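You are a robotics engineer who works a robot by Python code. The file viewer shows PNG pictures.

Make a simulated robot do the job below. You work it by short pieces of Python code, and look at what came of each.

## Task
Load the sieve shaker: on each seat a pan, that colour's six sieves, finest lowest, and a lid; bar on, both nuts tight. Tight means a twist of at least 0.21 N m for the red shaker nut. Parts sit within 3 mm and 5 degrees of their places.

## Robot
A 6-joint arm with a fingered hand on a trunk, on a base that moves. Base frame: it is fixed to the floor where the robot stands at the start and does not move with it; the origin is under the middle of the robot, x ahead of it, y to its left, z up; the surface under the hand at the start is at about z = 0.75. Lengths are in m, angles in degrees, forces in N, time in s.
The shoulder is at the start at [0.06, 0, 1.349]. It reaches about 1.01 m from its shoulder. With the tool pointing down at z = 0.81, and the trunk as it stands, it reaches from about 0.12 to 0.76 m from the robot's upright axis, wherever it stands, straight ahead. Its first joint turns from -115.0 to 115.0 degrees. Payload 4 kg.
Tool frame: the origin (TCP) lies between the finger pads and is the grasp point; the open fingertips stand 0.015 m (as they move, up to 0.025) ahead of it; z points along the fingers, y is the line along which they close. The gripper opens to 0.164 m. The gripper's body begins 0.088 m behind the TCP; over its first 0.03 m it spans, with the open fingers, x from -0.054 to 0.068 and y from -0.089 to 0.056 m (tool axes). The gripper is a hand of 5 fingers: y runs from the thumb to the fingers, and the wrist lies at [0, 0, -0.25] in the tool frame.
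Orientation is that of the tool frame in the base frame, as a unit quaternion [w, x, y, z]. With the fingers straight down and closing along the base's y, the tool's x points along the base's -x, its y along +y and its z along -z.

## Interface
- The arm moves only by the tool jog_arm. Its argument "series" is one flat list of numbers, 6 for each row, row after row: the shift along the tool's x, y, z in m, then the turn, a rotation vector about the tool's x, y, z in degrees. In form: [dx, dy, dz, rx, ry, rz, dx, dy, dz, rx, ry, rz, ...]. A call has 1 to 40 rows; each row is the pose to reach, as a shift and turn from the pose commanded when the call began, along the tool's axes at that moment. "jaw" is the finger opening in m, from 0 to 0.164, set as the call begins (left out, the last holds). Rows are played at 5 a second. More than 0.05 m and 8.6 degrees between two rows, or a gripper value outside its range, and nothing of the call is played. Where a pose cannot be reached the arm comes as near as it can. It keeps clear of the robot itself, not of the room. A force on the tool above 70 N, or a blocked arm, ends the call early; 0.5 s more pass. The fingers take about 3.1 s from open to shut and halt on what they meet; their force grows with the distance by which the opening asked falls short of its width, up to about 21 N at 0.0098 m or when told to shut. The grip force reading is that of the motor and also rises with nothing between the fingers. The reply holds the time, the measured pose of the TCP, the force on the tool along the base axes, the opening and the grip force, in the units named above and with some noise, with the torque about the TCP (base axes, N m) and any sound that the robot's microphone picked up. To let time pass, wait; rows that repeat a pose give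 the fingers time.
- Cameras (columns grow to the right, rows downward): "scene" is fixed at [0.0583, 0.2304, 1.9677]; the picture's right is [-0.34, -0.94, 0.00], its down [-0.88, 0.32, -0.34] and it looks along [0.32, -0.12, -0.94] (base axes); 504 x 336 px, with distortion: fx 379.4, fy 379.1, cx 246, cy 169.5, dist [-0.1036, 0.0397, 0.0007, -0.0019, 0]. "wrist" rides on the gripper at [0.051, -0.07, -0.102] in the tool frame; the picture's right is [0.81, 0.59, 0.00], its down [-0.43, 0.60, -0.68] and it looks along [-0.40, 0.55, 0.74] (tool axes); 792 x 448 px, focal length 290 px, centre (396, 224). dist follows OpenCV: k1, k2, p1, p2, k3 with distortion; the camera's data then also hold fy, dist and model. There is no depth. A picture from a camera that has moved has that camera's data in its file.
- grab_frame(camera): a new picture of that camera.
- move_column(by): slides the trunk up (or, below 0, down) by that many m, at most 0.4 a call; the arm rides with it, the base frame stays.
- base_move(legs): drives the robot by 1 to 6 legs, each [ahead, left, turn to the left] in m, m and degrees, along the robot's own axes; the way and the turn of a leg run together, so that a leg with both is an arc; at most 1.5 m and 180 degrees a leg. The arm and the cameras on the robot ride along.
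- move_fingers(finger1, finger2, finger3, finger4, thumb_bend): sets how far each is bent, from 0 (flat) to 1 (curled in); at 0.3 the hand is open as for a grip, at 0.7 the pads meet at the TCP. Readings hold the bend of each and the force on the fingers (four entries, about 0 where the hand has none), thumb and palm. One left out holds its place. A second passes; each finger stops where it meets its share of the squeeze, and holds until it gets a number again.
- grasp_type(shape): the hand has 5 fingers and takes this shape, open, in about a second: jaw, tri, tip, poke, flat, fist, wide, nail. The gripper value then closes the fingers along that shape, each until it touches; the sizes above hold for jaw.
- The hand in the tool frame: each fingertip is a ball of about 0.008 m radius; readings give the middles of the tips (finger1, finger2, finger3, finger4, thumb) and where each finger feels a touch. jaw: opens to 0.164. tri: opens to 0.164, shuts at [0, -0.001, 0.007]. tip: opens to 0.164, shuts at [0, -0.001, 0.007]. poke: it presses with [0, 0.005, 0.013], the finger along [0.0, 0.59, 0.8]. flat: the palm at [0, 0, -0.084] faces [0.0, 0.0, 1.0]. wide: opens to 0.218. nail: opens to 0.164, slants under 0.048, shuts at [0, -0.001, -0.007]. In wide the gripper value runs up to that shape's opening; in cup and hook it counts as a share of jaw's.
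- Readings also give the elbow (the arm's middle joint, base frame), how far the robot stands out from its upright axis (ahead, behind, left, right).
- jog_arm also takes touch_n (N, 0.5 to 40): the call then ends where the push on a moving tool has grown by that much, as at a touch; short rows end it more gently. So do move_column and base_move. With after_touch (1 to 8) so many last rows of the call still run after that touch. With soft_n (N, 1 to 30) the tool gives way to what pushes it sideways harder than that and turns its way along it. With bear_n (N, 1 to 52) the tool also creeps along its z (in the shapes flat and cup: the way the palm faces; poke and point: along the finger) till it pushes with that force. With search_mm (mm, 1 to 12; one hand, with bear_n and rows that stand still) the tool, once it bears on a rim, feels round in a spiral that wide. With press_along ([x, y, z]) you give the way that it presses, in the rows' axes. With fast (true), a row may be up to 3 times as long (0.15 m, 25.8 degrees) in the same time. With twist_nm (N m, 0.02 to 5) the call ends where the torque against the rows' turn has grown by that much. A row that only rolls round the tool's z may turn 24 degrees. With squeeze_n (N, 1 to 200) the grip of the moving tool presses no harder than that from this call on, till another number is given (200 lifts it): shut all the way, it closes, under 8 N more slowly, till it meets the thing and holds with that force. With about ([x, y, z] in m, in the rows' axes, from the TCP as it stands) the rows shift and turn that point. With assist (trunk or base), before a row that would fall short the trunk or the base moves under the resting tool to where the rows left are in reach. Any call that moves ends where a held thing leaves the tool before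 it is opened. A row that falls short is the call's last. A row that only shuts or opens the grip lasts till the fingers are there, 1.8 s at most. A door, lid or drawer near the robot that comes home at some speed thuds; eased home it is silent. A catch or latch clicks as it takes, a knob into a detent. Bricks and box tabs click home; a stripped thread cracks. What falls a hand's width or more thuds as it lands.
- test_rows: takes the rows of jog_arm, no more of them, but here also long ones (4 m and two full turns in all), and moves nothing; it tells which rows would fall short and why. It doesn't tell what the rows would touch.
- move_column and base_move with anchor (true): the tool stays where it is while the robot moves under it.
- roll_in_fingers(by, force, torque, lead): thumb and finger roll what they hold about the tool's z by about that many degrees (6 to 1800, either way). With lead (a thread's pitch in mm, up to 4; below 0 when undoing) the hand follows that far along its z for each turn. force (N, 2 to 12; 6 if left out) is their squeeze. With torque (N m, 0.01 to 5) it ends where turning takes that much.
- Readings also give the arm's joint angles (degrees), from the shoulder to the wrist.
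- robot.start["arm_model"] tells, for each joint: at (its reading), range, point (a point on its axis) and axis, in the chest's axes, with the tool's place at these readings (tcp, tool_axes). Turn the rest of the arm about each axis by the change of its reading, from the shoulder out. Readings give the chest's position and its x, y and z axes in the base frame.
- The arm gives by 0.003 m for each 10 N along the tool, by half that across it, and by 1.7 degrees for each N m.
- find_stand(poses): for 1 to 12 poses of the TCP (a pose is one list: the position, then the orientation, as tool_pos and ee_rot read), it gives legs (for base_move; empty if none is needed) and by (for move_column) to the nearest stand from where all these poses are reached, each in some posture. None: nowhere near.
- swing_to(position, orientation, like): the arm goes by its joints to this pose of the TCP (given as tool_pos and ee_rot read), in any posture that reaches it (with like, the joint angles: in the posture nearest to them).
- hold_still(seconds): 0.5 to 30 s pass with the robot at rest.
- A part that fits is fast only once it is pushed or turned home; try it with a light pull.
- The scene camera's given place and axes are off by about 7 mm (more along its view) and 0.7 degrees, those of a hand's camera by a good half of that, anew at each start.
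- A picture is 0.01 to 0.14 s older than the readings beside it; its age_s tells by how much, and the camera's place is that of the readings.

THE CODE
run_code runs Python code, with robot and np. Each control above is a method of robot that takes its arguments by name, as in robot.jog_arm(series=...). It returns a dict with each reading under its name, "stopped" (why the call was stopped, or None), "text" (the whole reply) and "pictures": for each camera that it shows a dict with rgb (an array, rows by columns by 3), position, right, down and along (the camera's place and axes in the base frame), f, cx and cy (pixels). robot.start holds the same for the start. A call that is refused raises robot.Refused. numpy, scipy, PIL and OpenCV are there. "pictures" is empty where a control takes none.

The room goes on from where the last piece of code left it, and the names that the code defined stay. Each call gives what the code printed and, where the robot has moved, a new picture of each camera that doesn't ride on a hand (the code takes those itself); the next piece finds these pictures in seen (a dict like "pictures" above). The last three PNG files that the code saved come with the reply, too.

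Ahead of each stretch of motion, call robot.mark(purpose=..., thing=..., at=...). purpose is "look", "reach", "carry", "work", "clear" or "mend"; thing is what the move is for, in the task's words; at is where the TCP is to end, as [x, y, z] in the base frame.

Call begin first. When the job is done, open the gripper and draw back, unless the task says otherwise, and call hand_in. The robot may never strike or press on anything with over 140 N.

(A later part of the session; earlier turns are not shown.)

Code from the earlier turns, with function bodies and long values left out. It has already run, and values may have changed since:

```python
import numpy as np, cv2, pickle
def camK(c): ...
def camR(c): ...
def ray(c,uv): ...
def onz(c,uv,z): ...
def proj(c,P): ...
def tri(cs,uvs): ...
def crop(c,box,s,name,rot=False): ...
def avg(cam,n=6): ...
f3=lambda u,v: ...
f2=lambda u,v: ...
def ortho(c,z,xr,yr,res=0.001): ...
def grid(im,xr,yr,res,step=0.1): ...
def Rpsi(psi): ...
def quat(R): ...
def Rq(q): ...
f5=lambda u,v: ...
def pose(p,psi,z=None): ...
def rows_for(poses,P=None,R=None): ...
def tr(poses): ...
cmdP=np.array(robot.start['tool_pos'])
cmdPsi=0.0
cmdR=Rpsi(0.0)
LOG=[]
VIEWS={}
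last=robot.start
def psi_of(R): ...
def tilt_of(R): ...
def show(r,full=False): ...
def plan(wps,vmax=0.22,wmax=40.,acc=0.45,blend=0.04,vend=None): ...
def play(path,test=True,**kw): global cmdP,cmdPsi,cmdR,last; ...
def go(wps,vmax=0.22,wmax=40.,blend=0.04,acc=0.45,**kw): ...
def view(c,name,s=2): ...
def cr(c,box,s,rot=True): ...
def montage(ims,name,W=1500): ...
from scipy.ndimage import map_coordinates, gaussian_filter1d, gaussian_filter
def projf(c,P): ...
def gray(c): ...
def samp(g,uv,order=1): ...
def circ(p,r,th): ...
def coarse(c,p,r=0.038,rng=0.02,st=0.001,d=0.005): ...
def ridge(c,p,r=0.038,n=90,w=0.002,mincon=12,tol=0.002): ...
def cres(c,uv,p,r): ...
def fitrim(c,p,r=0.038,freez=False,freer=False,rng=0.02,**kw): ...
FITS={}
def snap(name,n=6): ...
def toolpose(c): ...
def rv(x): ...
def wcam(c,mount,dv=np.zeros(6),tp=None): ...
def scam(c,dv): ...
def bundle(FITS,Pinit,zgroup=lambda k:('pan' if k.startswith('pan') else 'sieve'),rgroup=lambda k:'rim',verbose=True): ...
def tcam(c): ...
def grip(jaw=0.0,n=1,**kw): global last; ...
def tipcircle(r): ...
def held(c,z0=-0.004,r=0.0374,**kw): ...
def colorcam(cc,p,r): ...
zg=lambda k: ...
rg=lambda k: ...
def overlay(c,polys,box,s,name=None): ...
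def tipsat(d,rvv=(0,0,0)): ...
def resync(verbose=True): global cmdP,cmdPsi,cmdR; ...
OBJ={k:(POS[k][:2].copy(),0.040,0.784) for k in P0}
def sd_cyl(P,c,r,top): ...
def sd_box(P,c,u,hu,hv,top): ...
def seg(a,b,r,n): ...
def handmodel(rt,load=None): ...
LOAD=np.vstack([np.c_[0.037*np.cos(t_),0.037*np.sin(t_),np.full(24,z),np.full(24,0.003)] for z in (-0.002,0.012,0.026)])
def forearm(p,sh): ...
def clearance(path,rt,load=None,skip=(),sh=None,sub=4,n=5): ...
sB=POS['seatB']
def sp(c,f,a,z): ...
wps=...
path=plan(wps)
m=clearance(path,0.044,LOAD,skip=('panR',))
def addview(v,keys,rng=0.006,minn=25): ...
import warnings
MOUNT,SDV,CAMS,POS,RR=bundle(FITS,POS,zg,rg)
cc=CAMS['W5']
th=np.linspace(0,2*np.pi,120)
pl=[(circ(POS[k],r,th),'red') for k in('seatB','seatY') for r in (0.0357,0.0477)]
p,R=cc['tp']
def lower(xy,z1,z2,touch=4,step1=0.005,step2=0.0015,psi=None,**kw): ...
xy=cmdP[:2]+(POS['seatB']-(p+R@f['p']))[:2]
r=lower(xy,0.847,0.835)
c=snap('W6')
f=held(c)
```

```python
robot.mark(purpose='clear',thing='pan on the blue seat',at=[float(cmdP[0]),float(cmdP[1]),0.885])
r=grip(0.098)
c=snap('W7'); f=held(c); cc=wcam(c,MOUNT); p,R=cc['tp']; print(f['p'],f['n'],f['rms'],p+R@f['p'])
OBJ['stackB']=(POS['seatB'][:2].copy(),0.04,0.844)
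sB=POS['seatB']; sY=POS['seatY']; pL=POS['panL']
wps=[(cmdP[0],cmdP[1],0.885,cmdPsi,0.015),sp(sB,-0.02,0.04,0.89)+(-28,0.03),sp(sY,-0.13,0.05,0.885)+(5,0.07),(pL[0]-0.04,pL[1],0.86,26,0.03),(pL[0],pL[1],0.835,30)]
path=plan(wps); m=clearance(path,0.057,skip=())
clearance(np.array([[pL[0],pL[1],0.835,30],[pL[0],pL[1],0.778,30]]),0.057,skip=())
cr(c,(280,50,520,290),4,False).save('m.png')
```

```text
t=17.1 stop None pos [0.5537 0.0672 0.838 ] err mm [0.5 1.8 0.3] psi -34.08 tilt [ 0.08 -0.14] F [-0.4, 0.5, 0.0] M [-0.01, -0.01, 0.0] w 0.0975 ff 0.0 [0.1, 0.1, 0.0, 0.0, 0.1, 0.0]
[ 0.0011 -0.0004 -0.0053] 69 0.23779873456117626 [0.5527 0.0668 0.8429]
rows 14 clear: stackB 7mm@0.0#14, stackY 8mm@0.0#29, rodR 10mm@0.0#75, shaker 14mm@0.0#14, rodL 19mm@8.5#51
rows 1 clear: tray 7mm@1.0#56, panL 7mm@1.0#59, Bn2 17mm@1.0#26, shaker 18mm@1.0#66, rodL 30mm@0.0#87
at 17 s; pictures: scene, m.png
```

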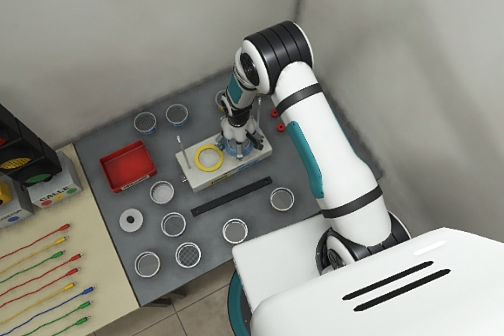

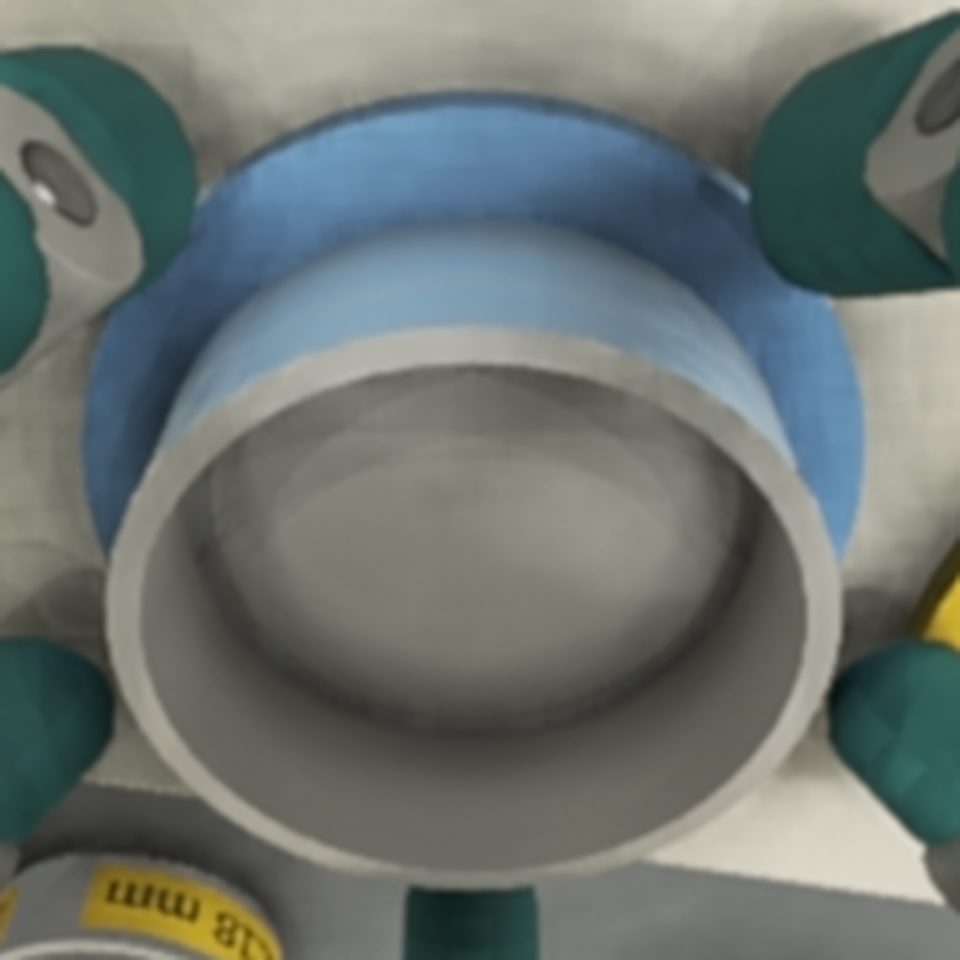

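```python
def predict(pos,psi,keys):
    cc=wcam(VIEWS['W7'],MOUNT,tp=(np.array(pos),Rpsi(psi)))
    out=[]
    for k in keys:
        p=POS[k]-[0,0,0.013]; d=cc['position']-p; d[2]=0; d/=np.linalg.norm(d); q=p+d*0.039
        out.append('%s %s d%.2f'%(k,np.round(projf(cc,q)).astype(int),np.linalg.norm(q-cc['position'])))
    print('psi',psi,' | '.join(out))
for a in (0,8,12,16,20):
    predict((pL[0],pL[1],0.835),a,['Yn3','Bn2','lidL' if 0 else 'Bf1'])
    clearance(np.array([[pL[0],pL[1],0.835,a],[pL[0],pL[1],0.778,a]]),0.057,skip=('panL',),n=3)
```

```text
psi 0 Yn3 [782  62] d0.26 | Bn2 [520 -26] d0.17 | Bf1 [173 266] d0.33
rows 1 clear: Bn2 10mm@1.0#11, shaker 14mm@1.0#66, tray 15mm@1.0#56
psi 8 Yn3 [745 117] d0.27 | Bn2 [537   1] d0.18 | Bf1 [135 243] d0.32
rows 1 clear: tray 10mm@1.0#56, shaker 14mm@1.0#66, Bn2 15mm@1.0#11
psi 12 Yn3 [726 140] d0.27 | Bn2 [543  14] d0.18 | Bf1 [115 229] d0.32
rows 1 clear: tray 9mm@1.0#56, shaker 14mm@1.0#66, Bn2 18mm@1.0#11
psi 16 Yn3 [708 160] d0.28 | Bn2 [547  28] d0.18 | Bf1 [ 95 214] d0.32
rows 1 clear: tray 8mm@1.0#56, shaker 14mm@1.0#66, Bn2 22mm@1.0#11
psi 20 Yn3 [690 179] d0.28 | Bn2 [550  43] d0.18 | Bf1 [ 73 196] d0.31
rows 1 clear: tray 7mm@1.0#56, shaker 15mm@1.0#66, Bn2 26mm@1.0#11
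at 17 s; pictures: none, as the robot has not moved
```

```python
wps=[(cmdP[0],cmdP[1],0.885,cmdPsi,0.015),sp(sB,-0.02,0.04,0.89)+(-30,0.03),sp(sY,-0.135,0.05,0.885)+(-8,0.07),(pL[0]-0.04,pL[1],0.86,6,0.03),(pL[0],pL[1],0.835,8)]
path=plan(wps); m=clearance(path,0.057,skip=()); assert m>0.005
robot.mark(purpose='reach',thing='pan (left)',at=[float(pL[0]),float(pL[1]),0.778])
r=play(path)
c=snap('W8'); view(c,'w.png',2)
addview('W8',[k for k in POS if k not in('panR','seatB')],minn=20)
```

```text
rows 14 clear: stackB 7mm@0.0#14, stackY 8mm@0.0#29, rodR 10mm@0.0#75, shaker 14mm@0.0#14, rodL 22mm@9.0#51
t=20.5 stop None pos [0.4858 0.3599 0.8349] err mm [-0.6  0.5 -0.1] psi 8.02 tilt [-0.02  0.23] F [0.8, 0.1, 0.5] M [0.0, -0.06, -0.03] w 0.0976 ff 0.1 [0.0, 0.0, 0.0, 0.0, 0.1, 0.1]
W8 Bf1 d mm [-1.2 -0.1] n 45 rms 0.07
W8 Bn2 d mm [ 0.1 -0.6] n 20 rms 0.33
W8 Yn3 d mm [ 0.3 -1.2] n 37 rms 0.16
at 21 s; pictures: scene, w.png
```

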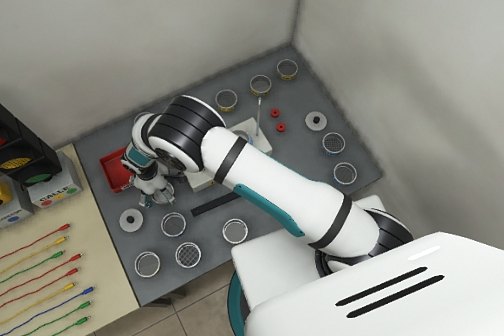

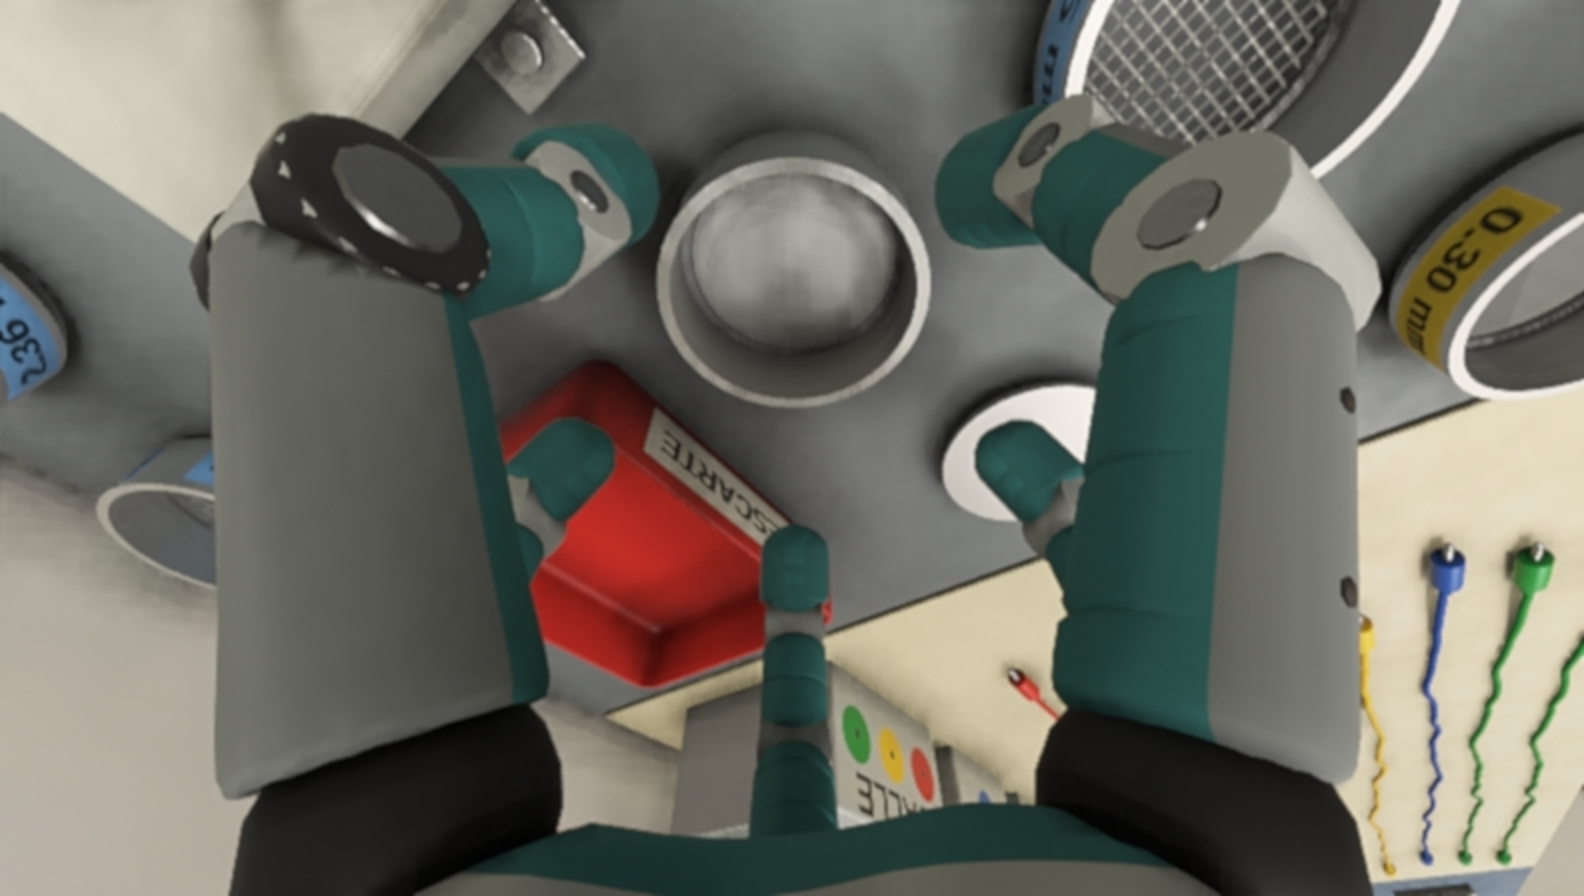

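```python
cc=wcam(VIEWS['W8'],MOUNT)
f=fitrim(cc,POS['panL'],r=0.0374,rng=0.006); print(f and (f['p'],f['n'],f['rms'],f['w']))
f=fitrim(cc,POS['panL'],r=0.0374,rng=0,freez=True); print(f and (f['p'],f['n'],f['rms'],f['w']))
print(POS['panL'])
I=overlay(cc,[(circ(POS['panL'],r,th),'red') for r in (0.0355,0.0393)],(300,50,500,230),5,'m.png')
```

```text
(array([0.4859, 0.3588, 0.7835]), np.int64(89), np.float64(0.353646765137475), np.float64(0.0037265492440476575))
(array([0.486 , 0.3591, 0.7826]), np.int64(89), np.float64(0.06977175449915644), np.float64(0.0037651102558368932))
[0.4864 0.3594 0.7835]
at 21 s; pictures: m.png
```

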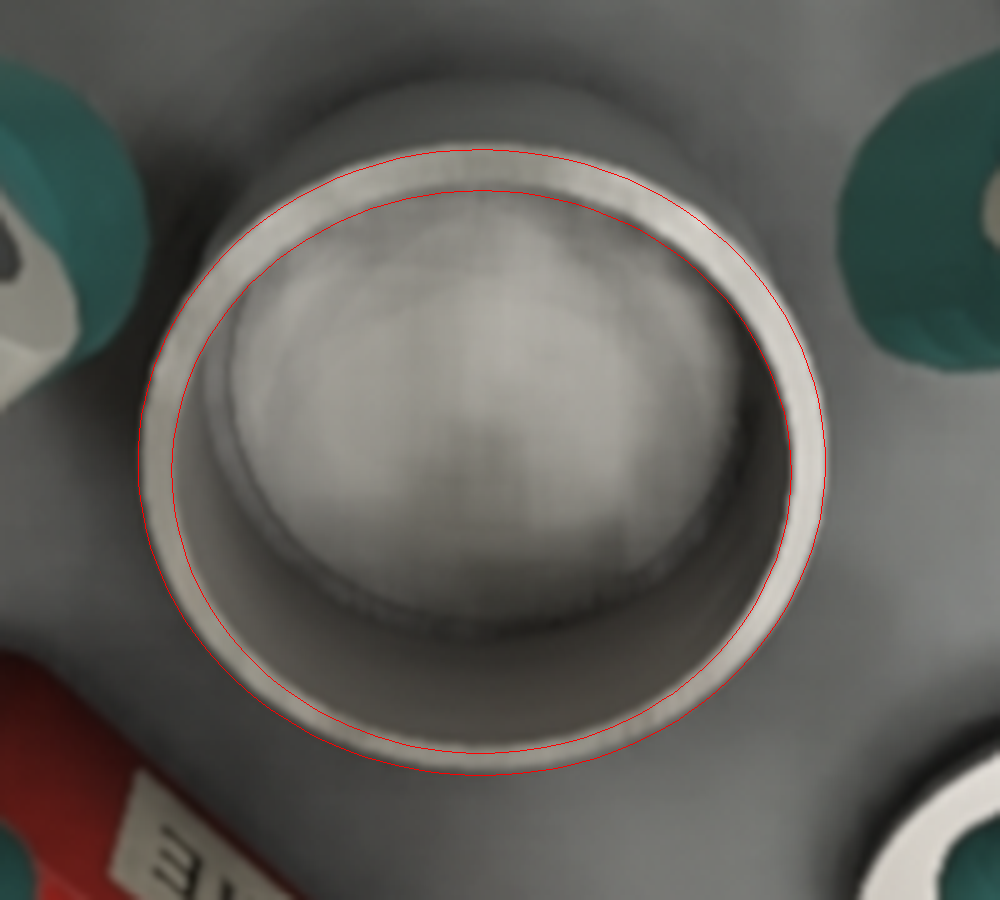

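```python
FITS['W8','panL']=f
def pick(p,z=0.7775,squeeze=12):
    r=go([(p[0],p[1],(cmdP[2]+z)/2,cmdPsi,0.01),(p[0],p[1],z,cmdPsi)],vmax=0.12)
    r=grip(0.0,squeeze_n=squeeze); print('tips',tipcircle(r)[0]); return r
r=pick(f['p'])
MOUNT,SDV,CAMS,POS,RR=bundle(FITS,POS,zg,rg,verbose=False); print(MOUNT,POS['seatB'],POS['seatY'])
sB=POS['seatB']; sY=POS['seatY']
for a in (-4,0,8,16,20):
    clearance(np.array([np.r_[sp(sY,0,0,0.838),a]]*2),0.055,skip=('panL','stackY'),n=3)
wps=[(cmdP[0]-0.01,cmdP[1],0.85,8,0.05),sp(sY,-0.145,0.07,0.885)+(4,0.06),sp(sY,-0.025,-0.035,0.895)+(0,0.03),sp(sY,0,0,0.866)+(0,)]
path=plan(wps); m=clearance(path,0.044,LOAD,skip=('panL',))
```

```text
t=22.0 stop None pos [0.486  0.3596 0.7768] err mm [-0.   0.5 -0.7] psi 7.91 tilt [-0.02  0.23] F [0.4, -0.1, -0.4] M [-0.01, -0.01, 0.0] w 0.0976 ff 0.1 [0.0, 0.0, 0.0, 0.0, 0.0, 0.0]
t=23.9 stop None pos [0.4858 0.3594 0.7764] err mm [-0.2  0.3 -1.1] psi 7.91 tilt [-0.02  0.23] F [-0.4, 0.0, -0.1] M [0.0, 0.01, 0.03] w 0.071 ff 11.9 [10.4, 10.0, 10.4, 10.3, 10.6, 0.1]
tips [-0.0002  0.0005  0.0436]
[-0.0015  0.002   0.0014 -0.0031 -0.007  -0.002  -0.     -0.2692 -0.067 ] [0.5521 0.0664 0.816 ] [0.536  0.1763 0.816 ]
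rows 1 clear: stackB 5mm@0.0#71, rodL 11mm@0.0#75, shaker 14mm@0.0#14
rows 1 clear: stackB 4mm@0.0#71, rodL 11mm@0.0#75, shaker 14mm@0.0#14
rows 1 clear: stackB 3mm@0.0#71, rodL 11mm@0.0#75, shaker 14mm@0.0#14
rows 1 clear: stackB 4mm@0.0#71, rodL 11mm@0.0#75, shaker 14mm@0.0#14
rows 1 clear: stackB 5mm@0.0#71, rodL 11mm@0.0#75, shaker 14mm@0.0#14
rows 13 clear: rodL 11mm@13.0#75, shaker 16mm@0.0#66, tray 17mm@0.0#54, stackB 18mm@10.8#153, stackY 21mm@13.0#136
at 24 s; pictures: scene
```

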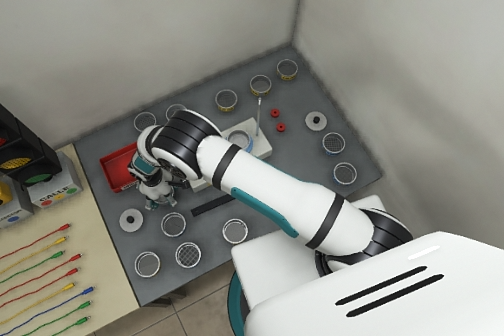

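```python
PSY,PSB=-52,-39
for a in (-48,-52,-56):
    clearance(np.array([np.r_[sp(sY,0,0,0.838),a]]*2),0.055,skip=('panL','stackY'),n=3)
wps=[(cmdP[0]-0.01,cmdP[1],0.85,2,0.05),sp(sY,-0.145,0.07,0.885)+(-25,0.06),sp(sY,-0.025,-0.035,0.895)+(PSY+3,0.03),sp(sY,0,0,0.864)+(PSY,)]
path=plan(wps); m=clearance(path,0.044,LOAD,skip=('panL',)); assert m>0.008
robot.mark(purpose='carry',thing='pan to the yellow seat',at=[float(sY[0]),float(sY[1]),0.838])
r=play(path); OBJ.pop('panL')
c=snap('W9'); view(c,'w.png',2)
f=held(c); print(f['p'],f['n'],f['rms'],tipcircle(r)[0])
addview('W9',[k for k in POS if k not in('panR','panL')],minn=12)
```

```text
rows 1 clear: stackB 7mm@0.0#56, rodL 8mm@0.0#20, shaker 14mm@0.0#14
rows 1 clear: stackB 5mm@0.0#56, rodL 11mm@0.0#75, shaker 14mm@0.0#14
rows 1 clear: stackB 4mm@0.0#56, rodL 11mm@0.0#75, shaker 14mm@0.0#14
rows 13 clear: rodL 11mm@11.5#21, shaker 16mm@0.0#66, tray 17mm@0.0#54, stackB 18mm@10.8#150, stackY 19mm@13.0#136
t=27.0 stop None pos [0.5362 0.176  0.8641] err mm [ 0.2 -0.3  0.1] psi -51.95 tilt [-0.31  0.15] F [-0.6, 0.1, -0.2] M [-0.02, -0.03, 0.01] w 0.0711 ff 12.2 [11.7, 10.1, 10.8, 11.3, 11.1, 0.1]
[ 0.0003  0.0002 -0.0063] 70 0.19011533775272266 [-0.0002  0.0007  0.0433]
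W9 Bf1 d mm [-1.3 -0.4] n 34 rms 0.05
W9 Bf2 d mm [-1.  -0.6] n 68 rms 0.10
W9 Yf1 d mm [-1.3 -0.4] n 40 rms 0.06
W9 Yf2 d mm [-1.2  0.1] n 23 rms 0.06
W9 Yf3 d mm [-1.5  0.2] n 70 rms 0.18
W9 seatY d mm [-1.   0.7] n 17 rms 0.16
at 27 s; pictures: scene, w.png
```

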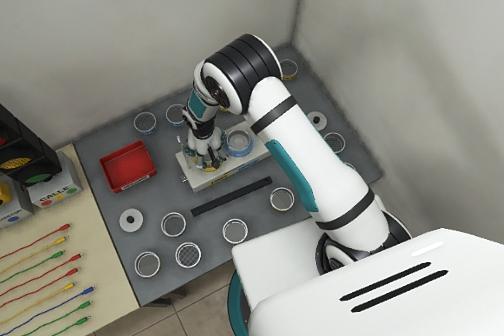

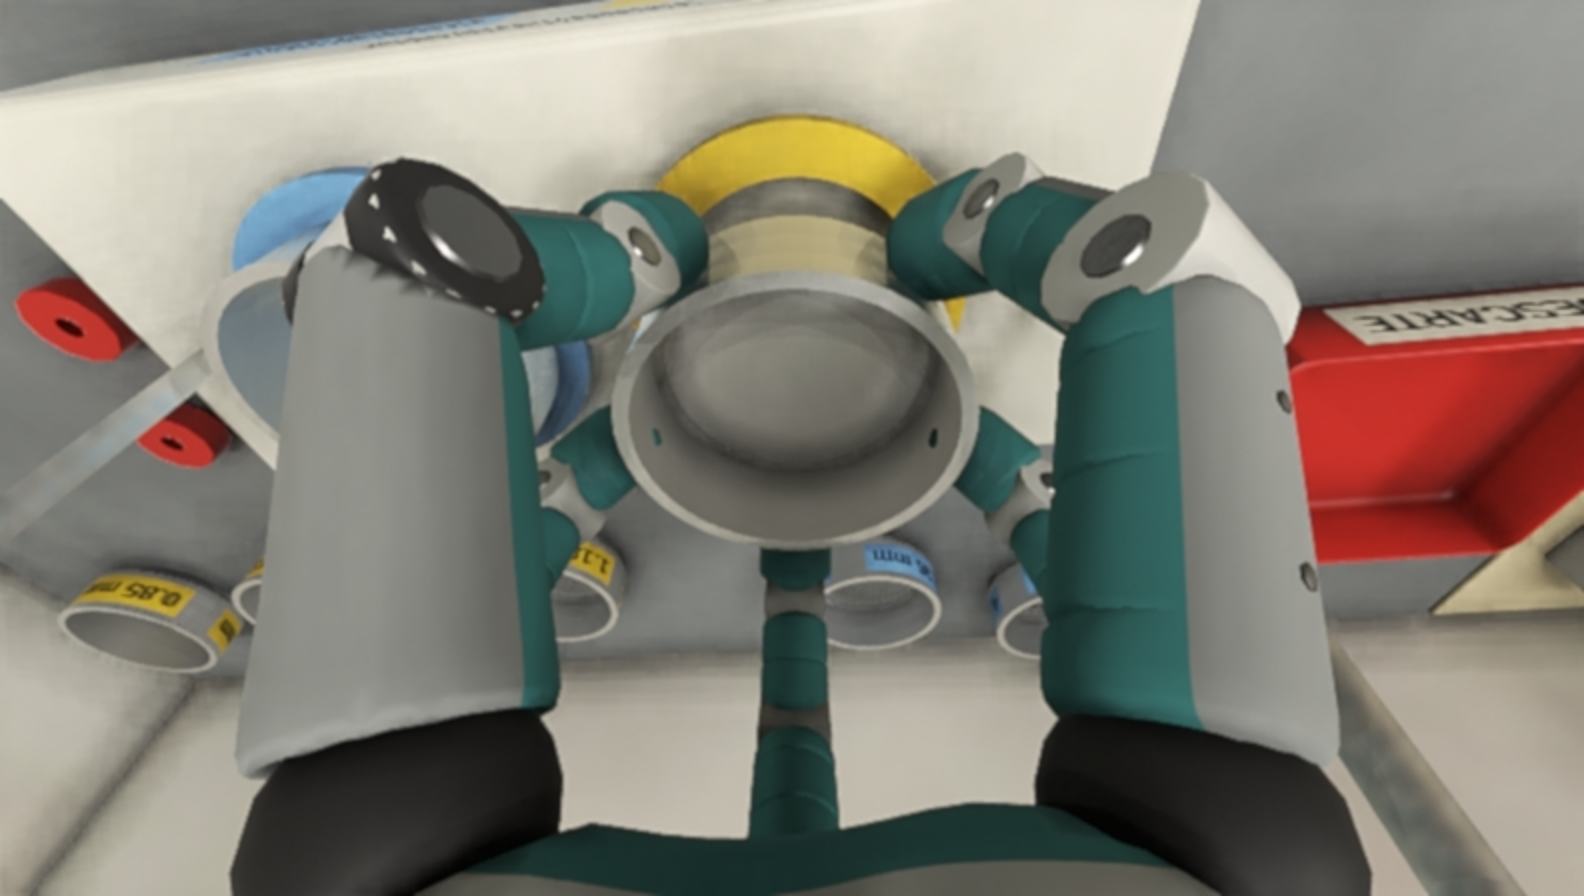

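```python
MOUNT,SDV,CAMS,POS,RR=bundle(FITS,POS,zg,rg,verbose=False); print(MOUNT,POS['seatB'],POS['seatY'])
sB=POS['seatB']; sY=POS['seatY']
f=held(VIEWS['W9']); p,R=CAMS['W9']['tp']; ctr=p+R@f['p']; print(ctr,p,cmdP)
d=(sY-ctr)[:2]; print(d); assert np.linalg.norm(d)<0.003
zt=0.8432+f['p'][2]
r=lower(cmdP[:2]+d,zt+0.008,zt-0.003)
print('expected',zt,'got',cmdP[2])
c=snap('W10'); view(c,'w.png',1)
```

```text
[-0.0016  0.0021  0.0013 -0.0031 -0.0069 -0.0026 -0.0001 -0.3809 -0.0197] [0.5521 0.0667 0.816 ] [0.5357 0.1768 0.816 ]
[0.5375 0.1765 0.8709] [0.5373 0.176  0.8645] [0.536  0.1763 0.864 ]
[-0.0017  0.0004]
t=30.2 stop stopped in row 12: the force on the tool changed by as much as was asked; the commanded pose now lies on the row's line, as far along as the tool got pos [0.535  0.1762 0.8364] err mm [ 0.7 -0.5  2.6] psi -51.95 tilt [-0.21  0.1 ] F [1.3, -1.3, 1.2] M [0.02, -0.08, 0.01] w 0.0717 ff 12.1 [11.3, 10.5, 11.7, 12.2, 11.9, 0.1]
STOPPED clock: 30.2
tool_pos: [0.535, 0.1762, 0.8364]
ee_rot: [-0.002, 0.438, 0.899, 0.0]
contact_force: [1.3, -1.3, 1.2]
moment: [0.02, -0.08, 0.01]
width: 0.0717
finger_force: 12.1
shape: jaw
bend: [0.53, 0.53, 0.52, 0.53, 0.52]
finger forces: [11.3, 10.5, 11.7, 12.2, 11.9, 0.1]
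fingertips: [[0.0415, -0.013, 0.0062], [0.0248, 0.0349, 0.006], [-0.0265, 0.0363, 0.0062], [-0.0407, -0.0126, 0.0058], [-0.0002, -0.0426, 0.0064]]
touch: [[0.0365, -0.0129, 0.0065], [0.0218, 0.0308, 0.0063], [-0.0238, 0.0304, 0.0068], [-0.0368, -0.0111, 0.006], [0.001, -0.0378, 0.0057]]
joint angles: [-20.3, 65.8, 0.0, 95.5, 0.6, 18.6, -18.4]
elbow: [0.3779, 0.115, 1.4599]
joints allow a turn about the tool's z of: [190.0, -150.0]
trunk travel left (down, up): [-0.877, 0.113]
robot x, y, heading: [-0.0033, 0.0024, 0.1]
stands out: [0.616, 0.308, 0.308, 0.308]
chest position: [0.0019, 0.0025, 1.3482]
chest axes: [[1.0, -0.0001, -0.0019], [0.0001, 1.0, -0.0016], [0.0019, 0.0016, 1.0]]
stopped in row 12: the force on the tool changed by as much as was asked; the commanded pose now lies on the row's line, as far along as the tool got
resync d mm [0.04 0.16 1.88] dpsi 0.02 tilt [-0.01  0.01] rms 0.27
expected 0.8368135238385638 got 0.835697096707054
at 30 s; pictures: scene, w.png
```

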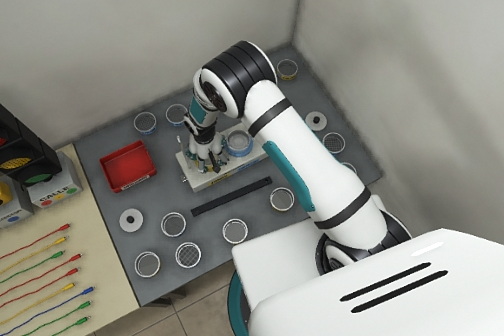

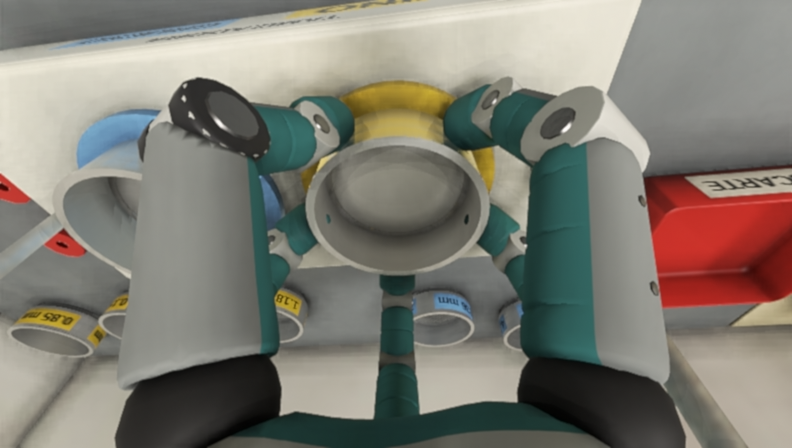

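```python
robot.mark(purpose='clear',thing='pan on the yellow seat',at=[float(cmdP[0]),float(cmdP[1]),0.885])
r=grip(0.094)
c=snap('W11'); f=held(c); cc=wcam(c,MOUNT); p,R=cc['tp']; print(f['p'],f['n'],f['rms'],p+R@f['p'])
OBJ['stackY']=(POS['seatY'][:2].copy(),0.04,0.844)
q=POS['Yn1']
for a in (-66,-70,-74,-78): predict((q[0],q[1],0.83),a,['Br2','Br1'])
wps=[(cmdP[0],cmdP[1],0.88,cmdPsi,0.015),sp(sY,-0.03,-0.035,0.885)+(-54,0.03),(q[0]+0.02,q[1]+0.02,0.86,-68,0.03),(q[0],q[1],0.83,-70)]
path=plan(wps); m=clearance(path,0.055,skip=())
cr(c,(280,50,520,290),3,False).save('m.png')
```

```text
t=31.5 stop None pos [0.5353 0.1769 0.8356] err mm [ 0.9  0.1 -0.1] psi -51.95 tilt [-0.31  0.15] F [0.3, -0.2, -0.9] M [0.0, 0.0, 0.0] w 0.0933 ff 0.0 [0.0, 0.0, 0.0, 0.1, 0.0, 0.1]
[-0.0002  0.0008 -0.0071] 83 0.2608935935129146 [0.5357 0.1773 0.8431]
psi -66 Br2 [115 194] d0.28 | Br1 [195 285] d0.34
psi -70 Br2 [132 209] d0.28 | Br1 [212 293] d0.34
psi -74 Br2 [149 223] d0.29 | Br1 [230 300] d0.34
psi -78 Br2 [165 235] d0.29 | Br1 [246 307] d0.35
rows 11 clear: stackB 5mm@0.0#56, stackY 5mm@1.2#44, rodL 9mm@2.2#21, shaker 12mm@0.0#14, Yn1 33mm@11.0#29
at 32 s; pictures: scene, m.png
```

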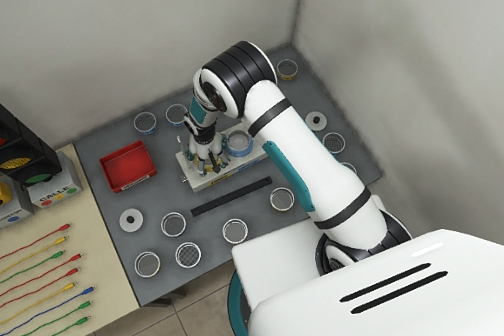

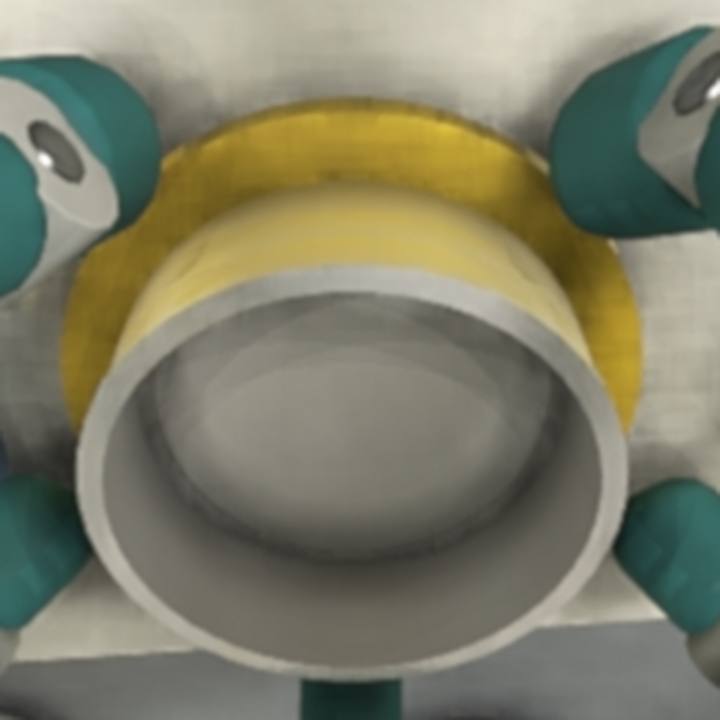

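```python
predict((q[0],q[1],0.83),-52,['Br2','Br1'])
wps=[(cmdP[0],cmdP[1],0.89,cmdPsi,0.018),sp(sY,-0.03,-0.04,0.89)+(-52,0.03),(q[0]+0.015,q[1]+0.015,0.86,-52,0.03),(q[0],q[1],0.83,-52)]
path=plan(wps); m=clearance(path,0.055,skip=()); assert m>0.004
robot.mark(purpose='reach',thing='yellow 0.075 mm sieve',at=[float(q[0]),float(q[1]),0.778])
r=play(path)
c=snap('W12'); view(c,'w.png',2)
def under(v,k):
    cc=wcam(VIEWS[v],MOUNT); f=fitrim(cc,POS[k],r=0.0374,rng=0.006,freez=True); print('under',k,f['p'],'d',np.round((f['p']-POS[k])*1e3,1),f['n'],'%.2f'%f['rms']); return f
f=under('W12','Yn1'); FITS['W12','Yn1']=f
```

```text
psi -52 Br2 [ 52 125] d0.26 | Br1 [128 248] d0.32
rows 11 clear: stackB 5mm@0.0#56, stackY 5mm@0.0#44, rodL 9mm@2.5#21, shaker 12mm@0.0#14, Yn1 33mm@11.0#29
t=34.5 stop None pos [ 0.3301 -0.0066  0.8305] err mm [ 0.5 -1.2  0.5] psi -51.95 tilt [-0.1   0.05] F [0.9, -0.9, 0.7] M [0.0, -0.03, 0.01] w 0.0931 ff 0.0 [0.0, 0.0, 0.0, 0.0, 0.0, 0.0]
under Yn1 [ 0.3294 -0.0044  0.7833] d [-0.2  1.   0. ] 87 0.13
at 35 s; pictures: scene, w.png
```

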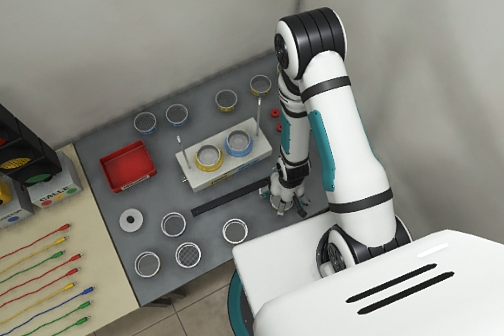

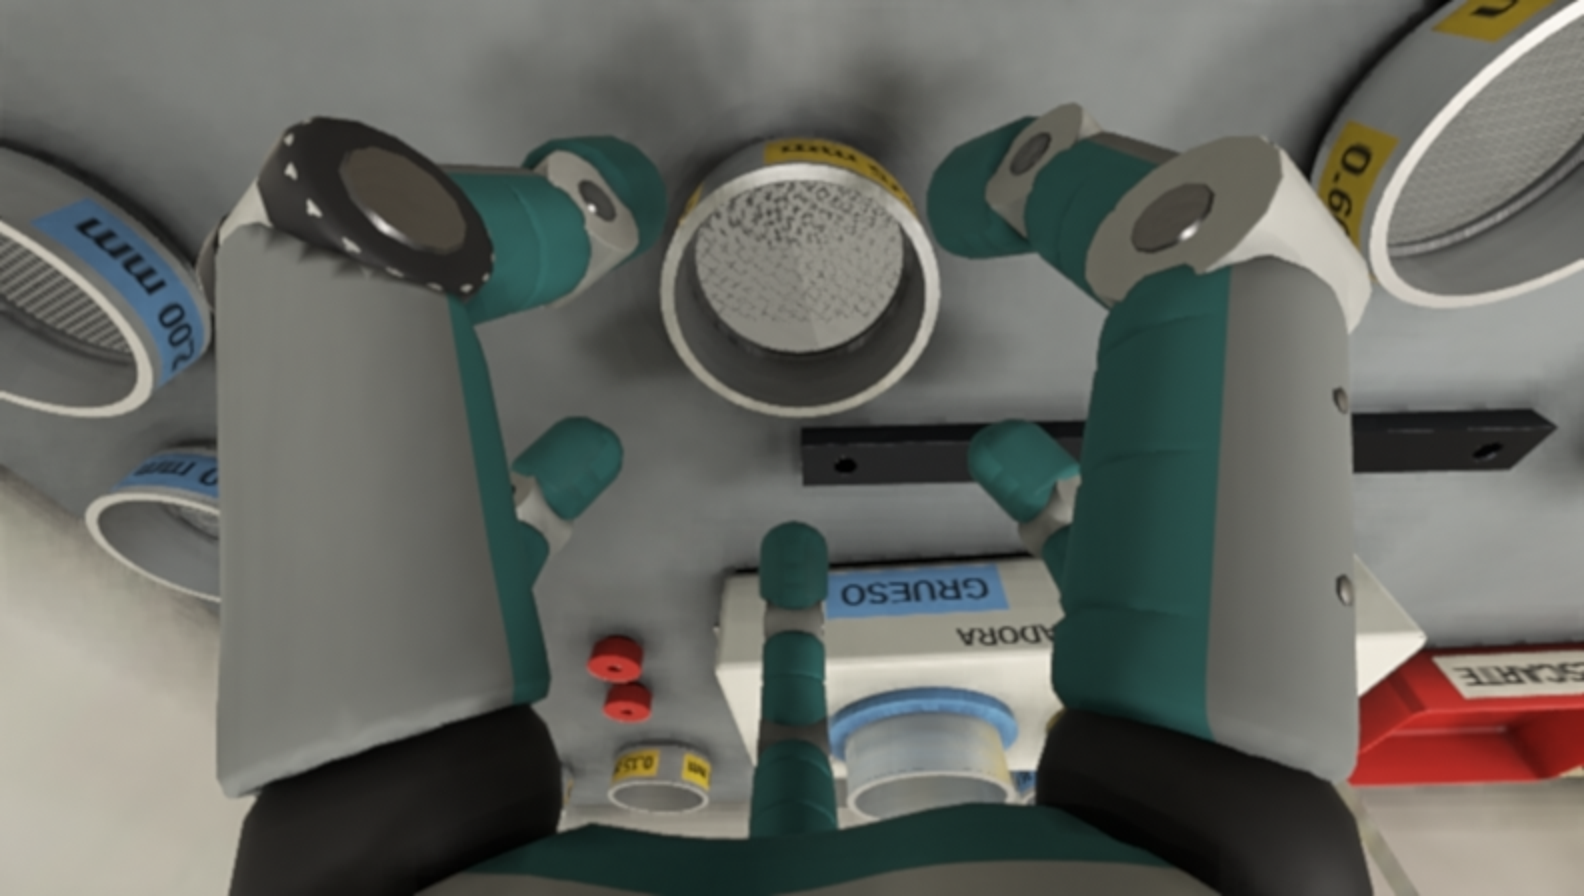

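```python
TOP={'Y':0.8431,'B':0.8431}; CTR={'Y':np.array([0.5357,0.177]),'B':np.array([0.5523,0.0667])}
SG={'Y':-1,'B':1}; PS={'Y':-52,'B':-39}
r=pick(f['p'])
def hover(S,gap=0.014): return TOP[S]+gap+0.0275
def entry(S,z): return sp(CTR[S],-0.022,SG[S]*0.032,z)+(PS[S],0.03)
zc=max(TOP.values())+0.0275+0.022
wps=[(cmdP[0]+0.005,cmdP[1]+0.005,0.85,cmdPsi,0.05),sp(CTR['Y'],-0.11,-0.06,zc)+(-52,0.06),entry('Y',zc),sp(CTR['Y'],0,0,hover('Y'))+(PS['Y'],)]
path=plan(wps); m=clearance(path,0.044,LOAD,skip=('Yn1',)); assert m>0.008
robot.mark(purpose='carry',thing='yellow 0.075 mm sieve onto the yellow pan',at=[float(CTR['Y'][0]),float(CTR['Y'][1]),0.8645])
r=play(path); OBJ.pop('Yn1')
c=snap('W13'); view(c,'w.png',2)
f=held(c); print(f['p'],f['n'],f['rms'],tipcircle(r)[0])
```

```text
t=35.6 stop None pos [ 0.3296 -0.0036  0.7765] err mm [ 0.2  0.8 -1. ] psi -51.95 tilt [-0.26 -0.  ] F [0.0, 0.0, -0.5] M [0.02, -0.03, 0.03] w 0.0931 ff 0.0 [0.0, 0.0, 0.1, 0.0, 0.0, 0.0]
t=36.9 stop None pos [ 0.3298 -0.0036  0.7767] err mm [ 0.4  0.8 -0.8] psi -51.95 tilt [-0.26 -0.  ] F [-1.1, -0.1, 0.4] M [0.0, 0.01, 0.02] w 0.0728 ff 12.3 [5.7, 5.2, 5.4, 5.4, 5.6, 0.0]
tips [-0.0004  0.0004  0.0443]
rows 11 clear: rodL 11mm@11.0#75, stackY 12mm@11.0#136, stackB 21mm@8.2#149, bar 22mm@0.0#44, shaker 48mm@11.0#136
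t=39.6 stop None pos [0.5365 0.1785 0.8836] err mm [ 0.8  1.5 -1. ] psi -51.95 tilt [-0.2  -0.16] F [0.6, 0.2, -1.0] M [0.02, -0.02, 0.02] w 0.0721 ff 12.1 [10.7, 9.8, 10.0, 10.2, 10.9, 0.1]
[ 0.0005  0.0002 -0.0066] 52 0.18455690604817707 [-0.0004  0.0002  0.0433]
at 40 s; pictures: scene, w.png
```

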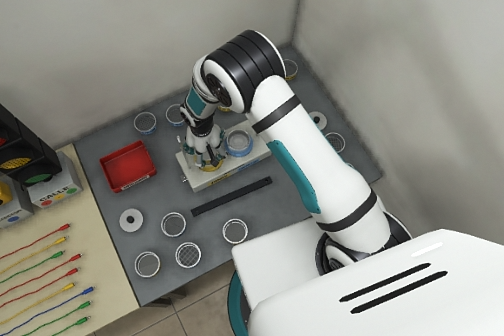

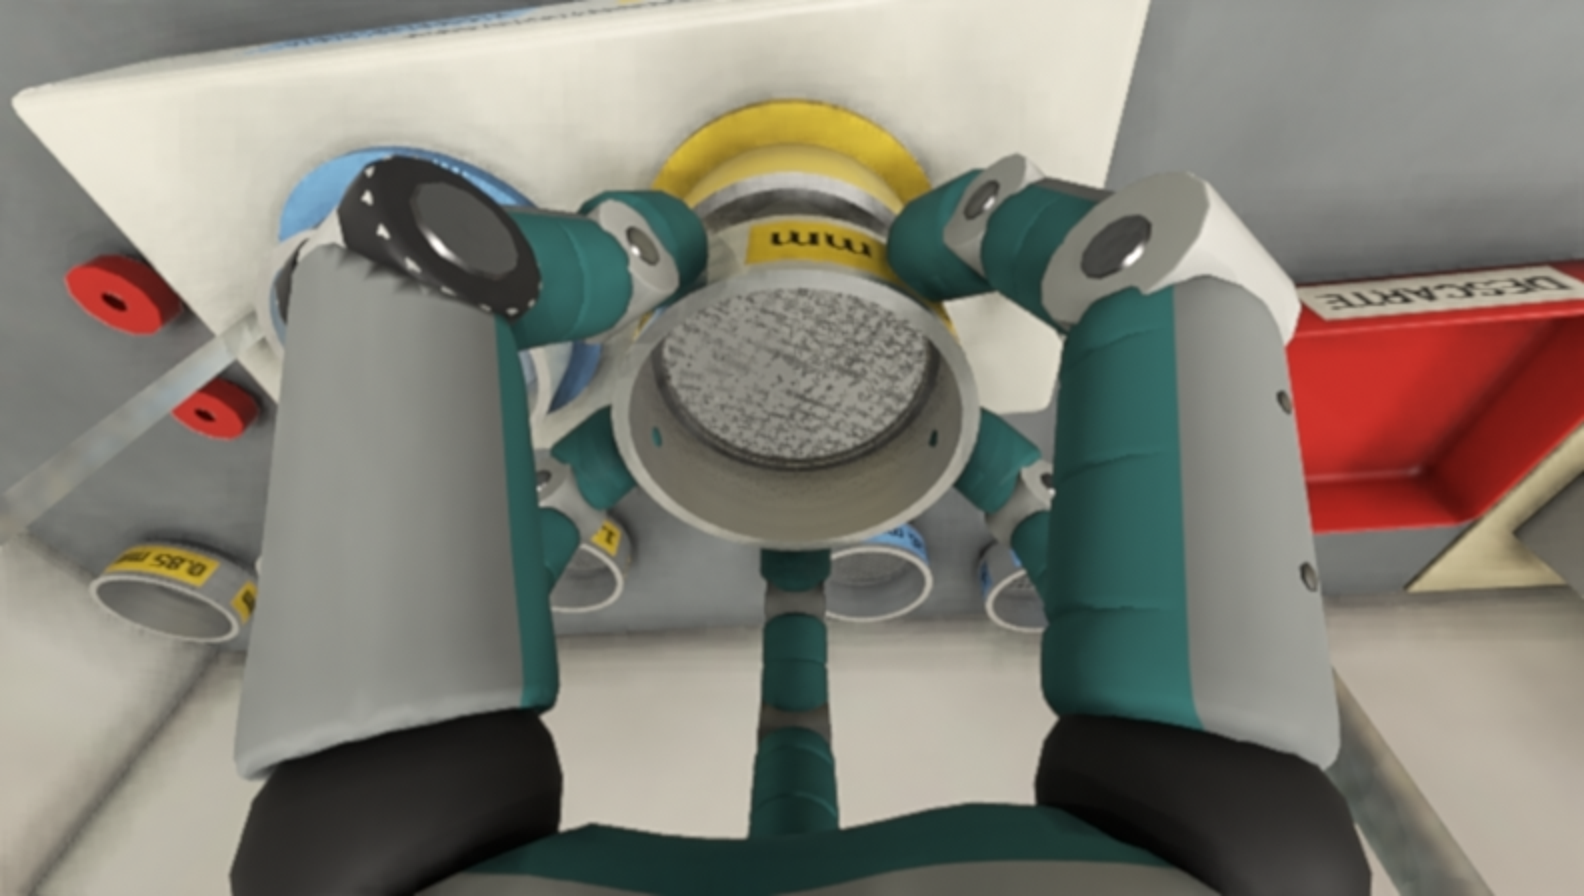

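```python
def ridge(c,p,r=0.038,n=90,w=0.002,mincon=12,tol=0.002,th=None):
    g=gray(c); th=np.linspace(0,2*np.pi,n,endpoint=False) if th is None else th; out=[]
    for t in th:
        u=projf(c,circ(p,r,np.array([t-0.01,t,t+0.01]))); T=u[2]-u[0]; T/=np.linalg.norm(T); N=np.array([T[1],-T[0]])
        sc=abs((projf(c,circ(p,r+0.001,np.array([t])))[0]-u[1])@N)/0.001
        hw=w*sc; L=hw+tol*sc+2.5
        s=np.arange(-L,L,0.1)
        pr=np.mean([samp(g,u[1]+s[:,None]*N+k*T) for k in (-1,0,1)],0)
        if np.isnan(pr).any(): continue
        dp=gaussian_filter1d(pr,5,order=1)*10
        m=max(tol*sc,1.2); h=max(hw,0.9)
        A=np.where(abs(s+h)<m)[0]; B=np.where(abs(s-h)<m)[0]
        ia=A[dp[A].argmax()]; ib=B[dp[B].argmin()]
        if ia in (A[0],A[-1]) or ib in (B[0],B[-1]) or ib<=ia: continue
        if min(dp[ia],-dp[ib])<mincon*0.5: continue
        if abs((s[ib]-s[ia])/2-h)>max(0.35*h,0.6): continue
        out.append(np.r_[u[1]+N*(s[ia]+s[ib])/2,(s[ib]-s[ia])/sc])
    return np.array(out).reshape(-1,3)
def align(v,S,name='m.png'):
    c=VIEWS[v]; cc=wcam(c,MOUNT); p,R=cc['tp']; h=held(c); ctr=p+R@h['p']
    a0=np.arctan2(*(cc['position']-p)[1::-1]); tha=a0+np.radians(np.linspace(-42,42,60))
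    low=np.r_[CTR[S],TOP[S]]
    f=fitrim(cc,low,r=0.0374,rng=0,th=tha,tol=0.003,mincon=6)
    print('held',h['p'],h['n'],'%.2f'%h['rms'],'centre',ctr)
    if f is None: print('no arc'); d=(low-ctr)[:2]
    else:
        print('arc',f['p'],f['n'],'%.2f'%f['rms'],'vs known',np.round((f['p']-low)[:2]*1e3,1)); low=f['p']; d=(low-ctr)[:2]
    print('shift mm',np.round(d*1e3,1))
    overlay(cc,[(circ(low,r,tha),'red') for r in (0.0355,0.0393)]+[(circ(ctr,r,th),'lime') for r in (0.0355,0.0393)],(290,45,505,285),4,name)
    return d,h,f
d,h,f=align('W13','Y')
```

```text
held [ 0.0005  0.0002 -0.0066] 52 0.18 centre [0.5362 0.1784 0.8909]
arc [0.5356 0.177  0.8431] 41 0.16 vs known [-0.1 -0. ]
shift mm [-0.6 -1.4]
at 40 s; pictures: m.png
```

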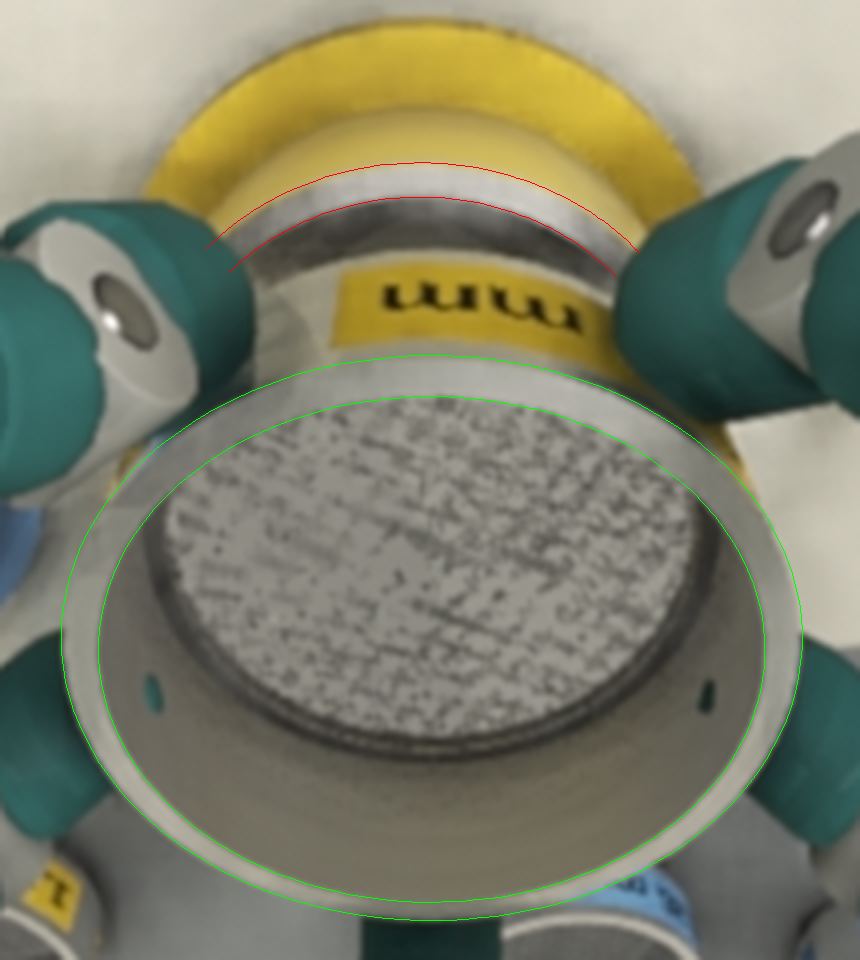

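```python
PITCH=0.0272
def play(path,test=True,**kw):
    global cmdP,cmdPsi,cmdR,last
    ser=rows_for([(p,Rpsi(a)) for p,a in path],cmdP,cmdR)
    if test:
        t=robot.test_rows(series=ser)['text']
        if not t.startswith('every row'): raise RuntimeError(t)
    r=robot.jog_arm(series=ser,**kw)
    cmdP=np.array(path[-1][0]); cmdPsi=float(path[-1][1]); cmdR=Rpsi(cmdPsi)
    last=r; LOG.append({k:v for k,v in r.items() if k!='pictures'})
    show(r)
    if r['stopped'] and 'touch_n' not in kw:
        resync(); raise RuntimeError(r['text'])
    return r
NV=[13]
def nv(): NV[0]+=1; return 'W%d'%NV[0]
def setdown(S,d,h,what):
    assert np.linalg.norm(d)<0.004
    zt=TOP[S]+PITCH+h['p'][2]
    r=lower(cmdP[:2]+d,zt+0.008,zt-0.003)
    zz=(cmdP[2]+r['tool_pos'][2])/2
    print('expected %.4f got %.4f'%(zt,zz))
    assert r['stopped'] and abs(zz-zt)<0.0022, 'not nested'
    robot.mark(purpose='clear',thing=what,at=[float(cmdP[0]),float(cmdP[1]),float(cmdP[2]+0.05)])
    r=grip(0.094)
    v=nv(); c=snap(v); f=held(c); p,R=wcam(c,MOUNT)['tp']; q=p+R@f['p']
    print('placed rim',q,'rise %.4f'%(q[2]-TOP[S]),'off mm',np.round((q[:2]-CTR[S])*1e3,1),f['n'],'%.2f'%f['rms'])
    TOP[S]=TOP[S]+PITCH+0.4*(q[2]-TOP[S]-PITCH); CTR[S]=CTR[S]+0.5*(q[:2]-CTR[S]); OBJ['stack'+S]=(CTR[S].copy(),0.04,TOP[S]+0.001)
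    cr(c,(280,40,520,290),3,False).save('p.png')
setdown('Y',d,h,'yellow 0.075 mm sieve')
# mesh pitch of the blue sieve whose label was half hidden
cc=CAMS['W8']; q=POS['Bn2']; o=ortho(cc,0.7565,(q[0]-0.04,q[0]+0.04),(q[1]-0.04,q[1]+0.04),0.0002); grid(o,(q[0]-0.04,q[0]+0.04),(q[1]-0.04,q[1]+0.04),0.0002,0.02).resize((800,800)).save('m.png')
```

```text
t=42.4 stop stopped in row 11: the force on the tool changed by as much as was asked; the commanded pose now lies on the row's line, as far along as the tool got pos [0.535  0.1778 0.8621] err mm [-0.1  2.2  1.4] psi -51.95 tilt [-0.05 -0.1 ] F [-0.2, -1.0, 0.9] M [-0.04, 0.03, 0.02] w 0.072 ff 11.4 [10.6, 9.9, 10.6, 11.5, 11.4, 0.0]
resync d mm [-0.05 -0.21  2.69] dpsi -0.01 tilt [ 0.01 -0.  ] rms 0.29
expected 0.8637 got 0.8627
t=43.7 stop None pos [0.5353 0.175  0.8628] err mm [ 0.3 -0.4 -0.6] psi -51.95 tilt [-0.05 -0.1 ] F [0.2, -0.1, 0.2] M [0.03, 0.0, 0.0] w 0.0936 ff 0.1 [0.0, 0.0, 0.0, 0.1, 0.0, 0.0]
placed rim [0.5354 0.1763 0.8695] rise 0.0264 off mm [-0.3 -0.7] 64 0.29
at 44 s; pictures: scene, p.png, m.png
```

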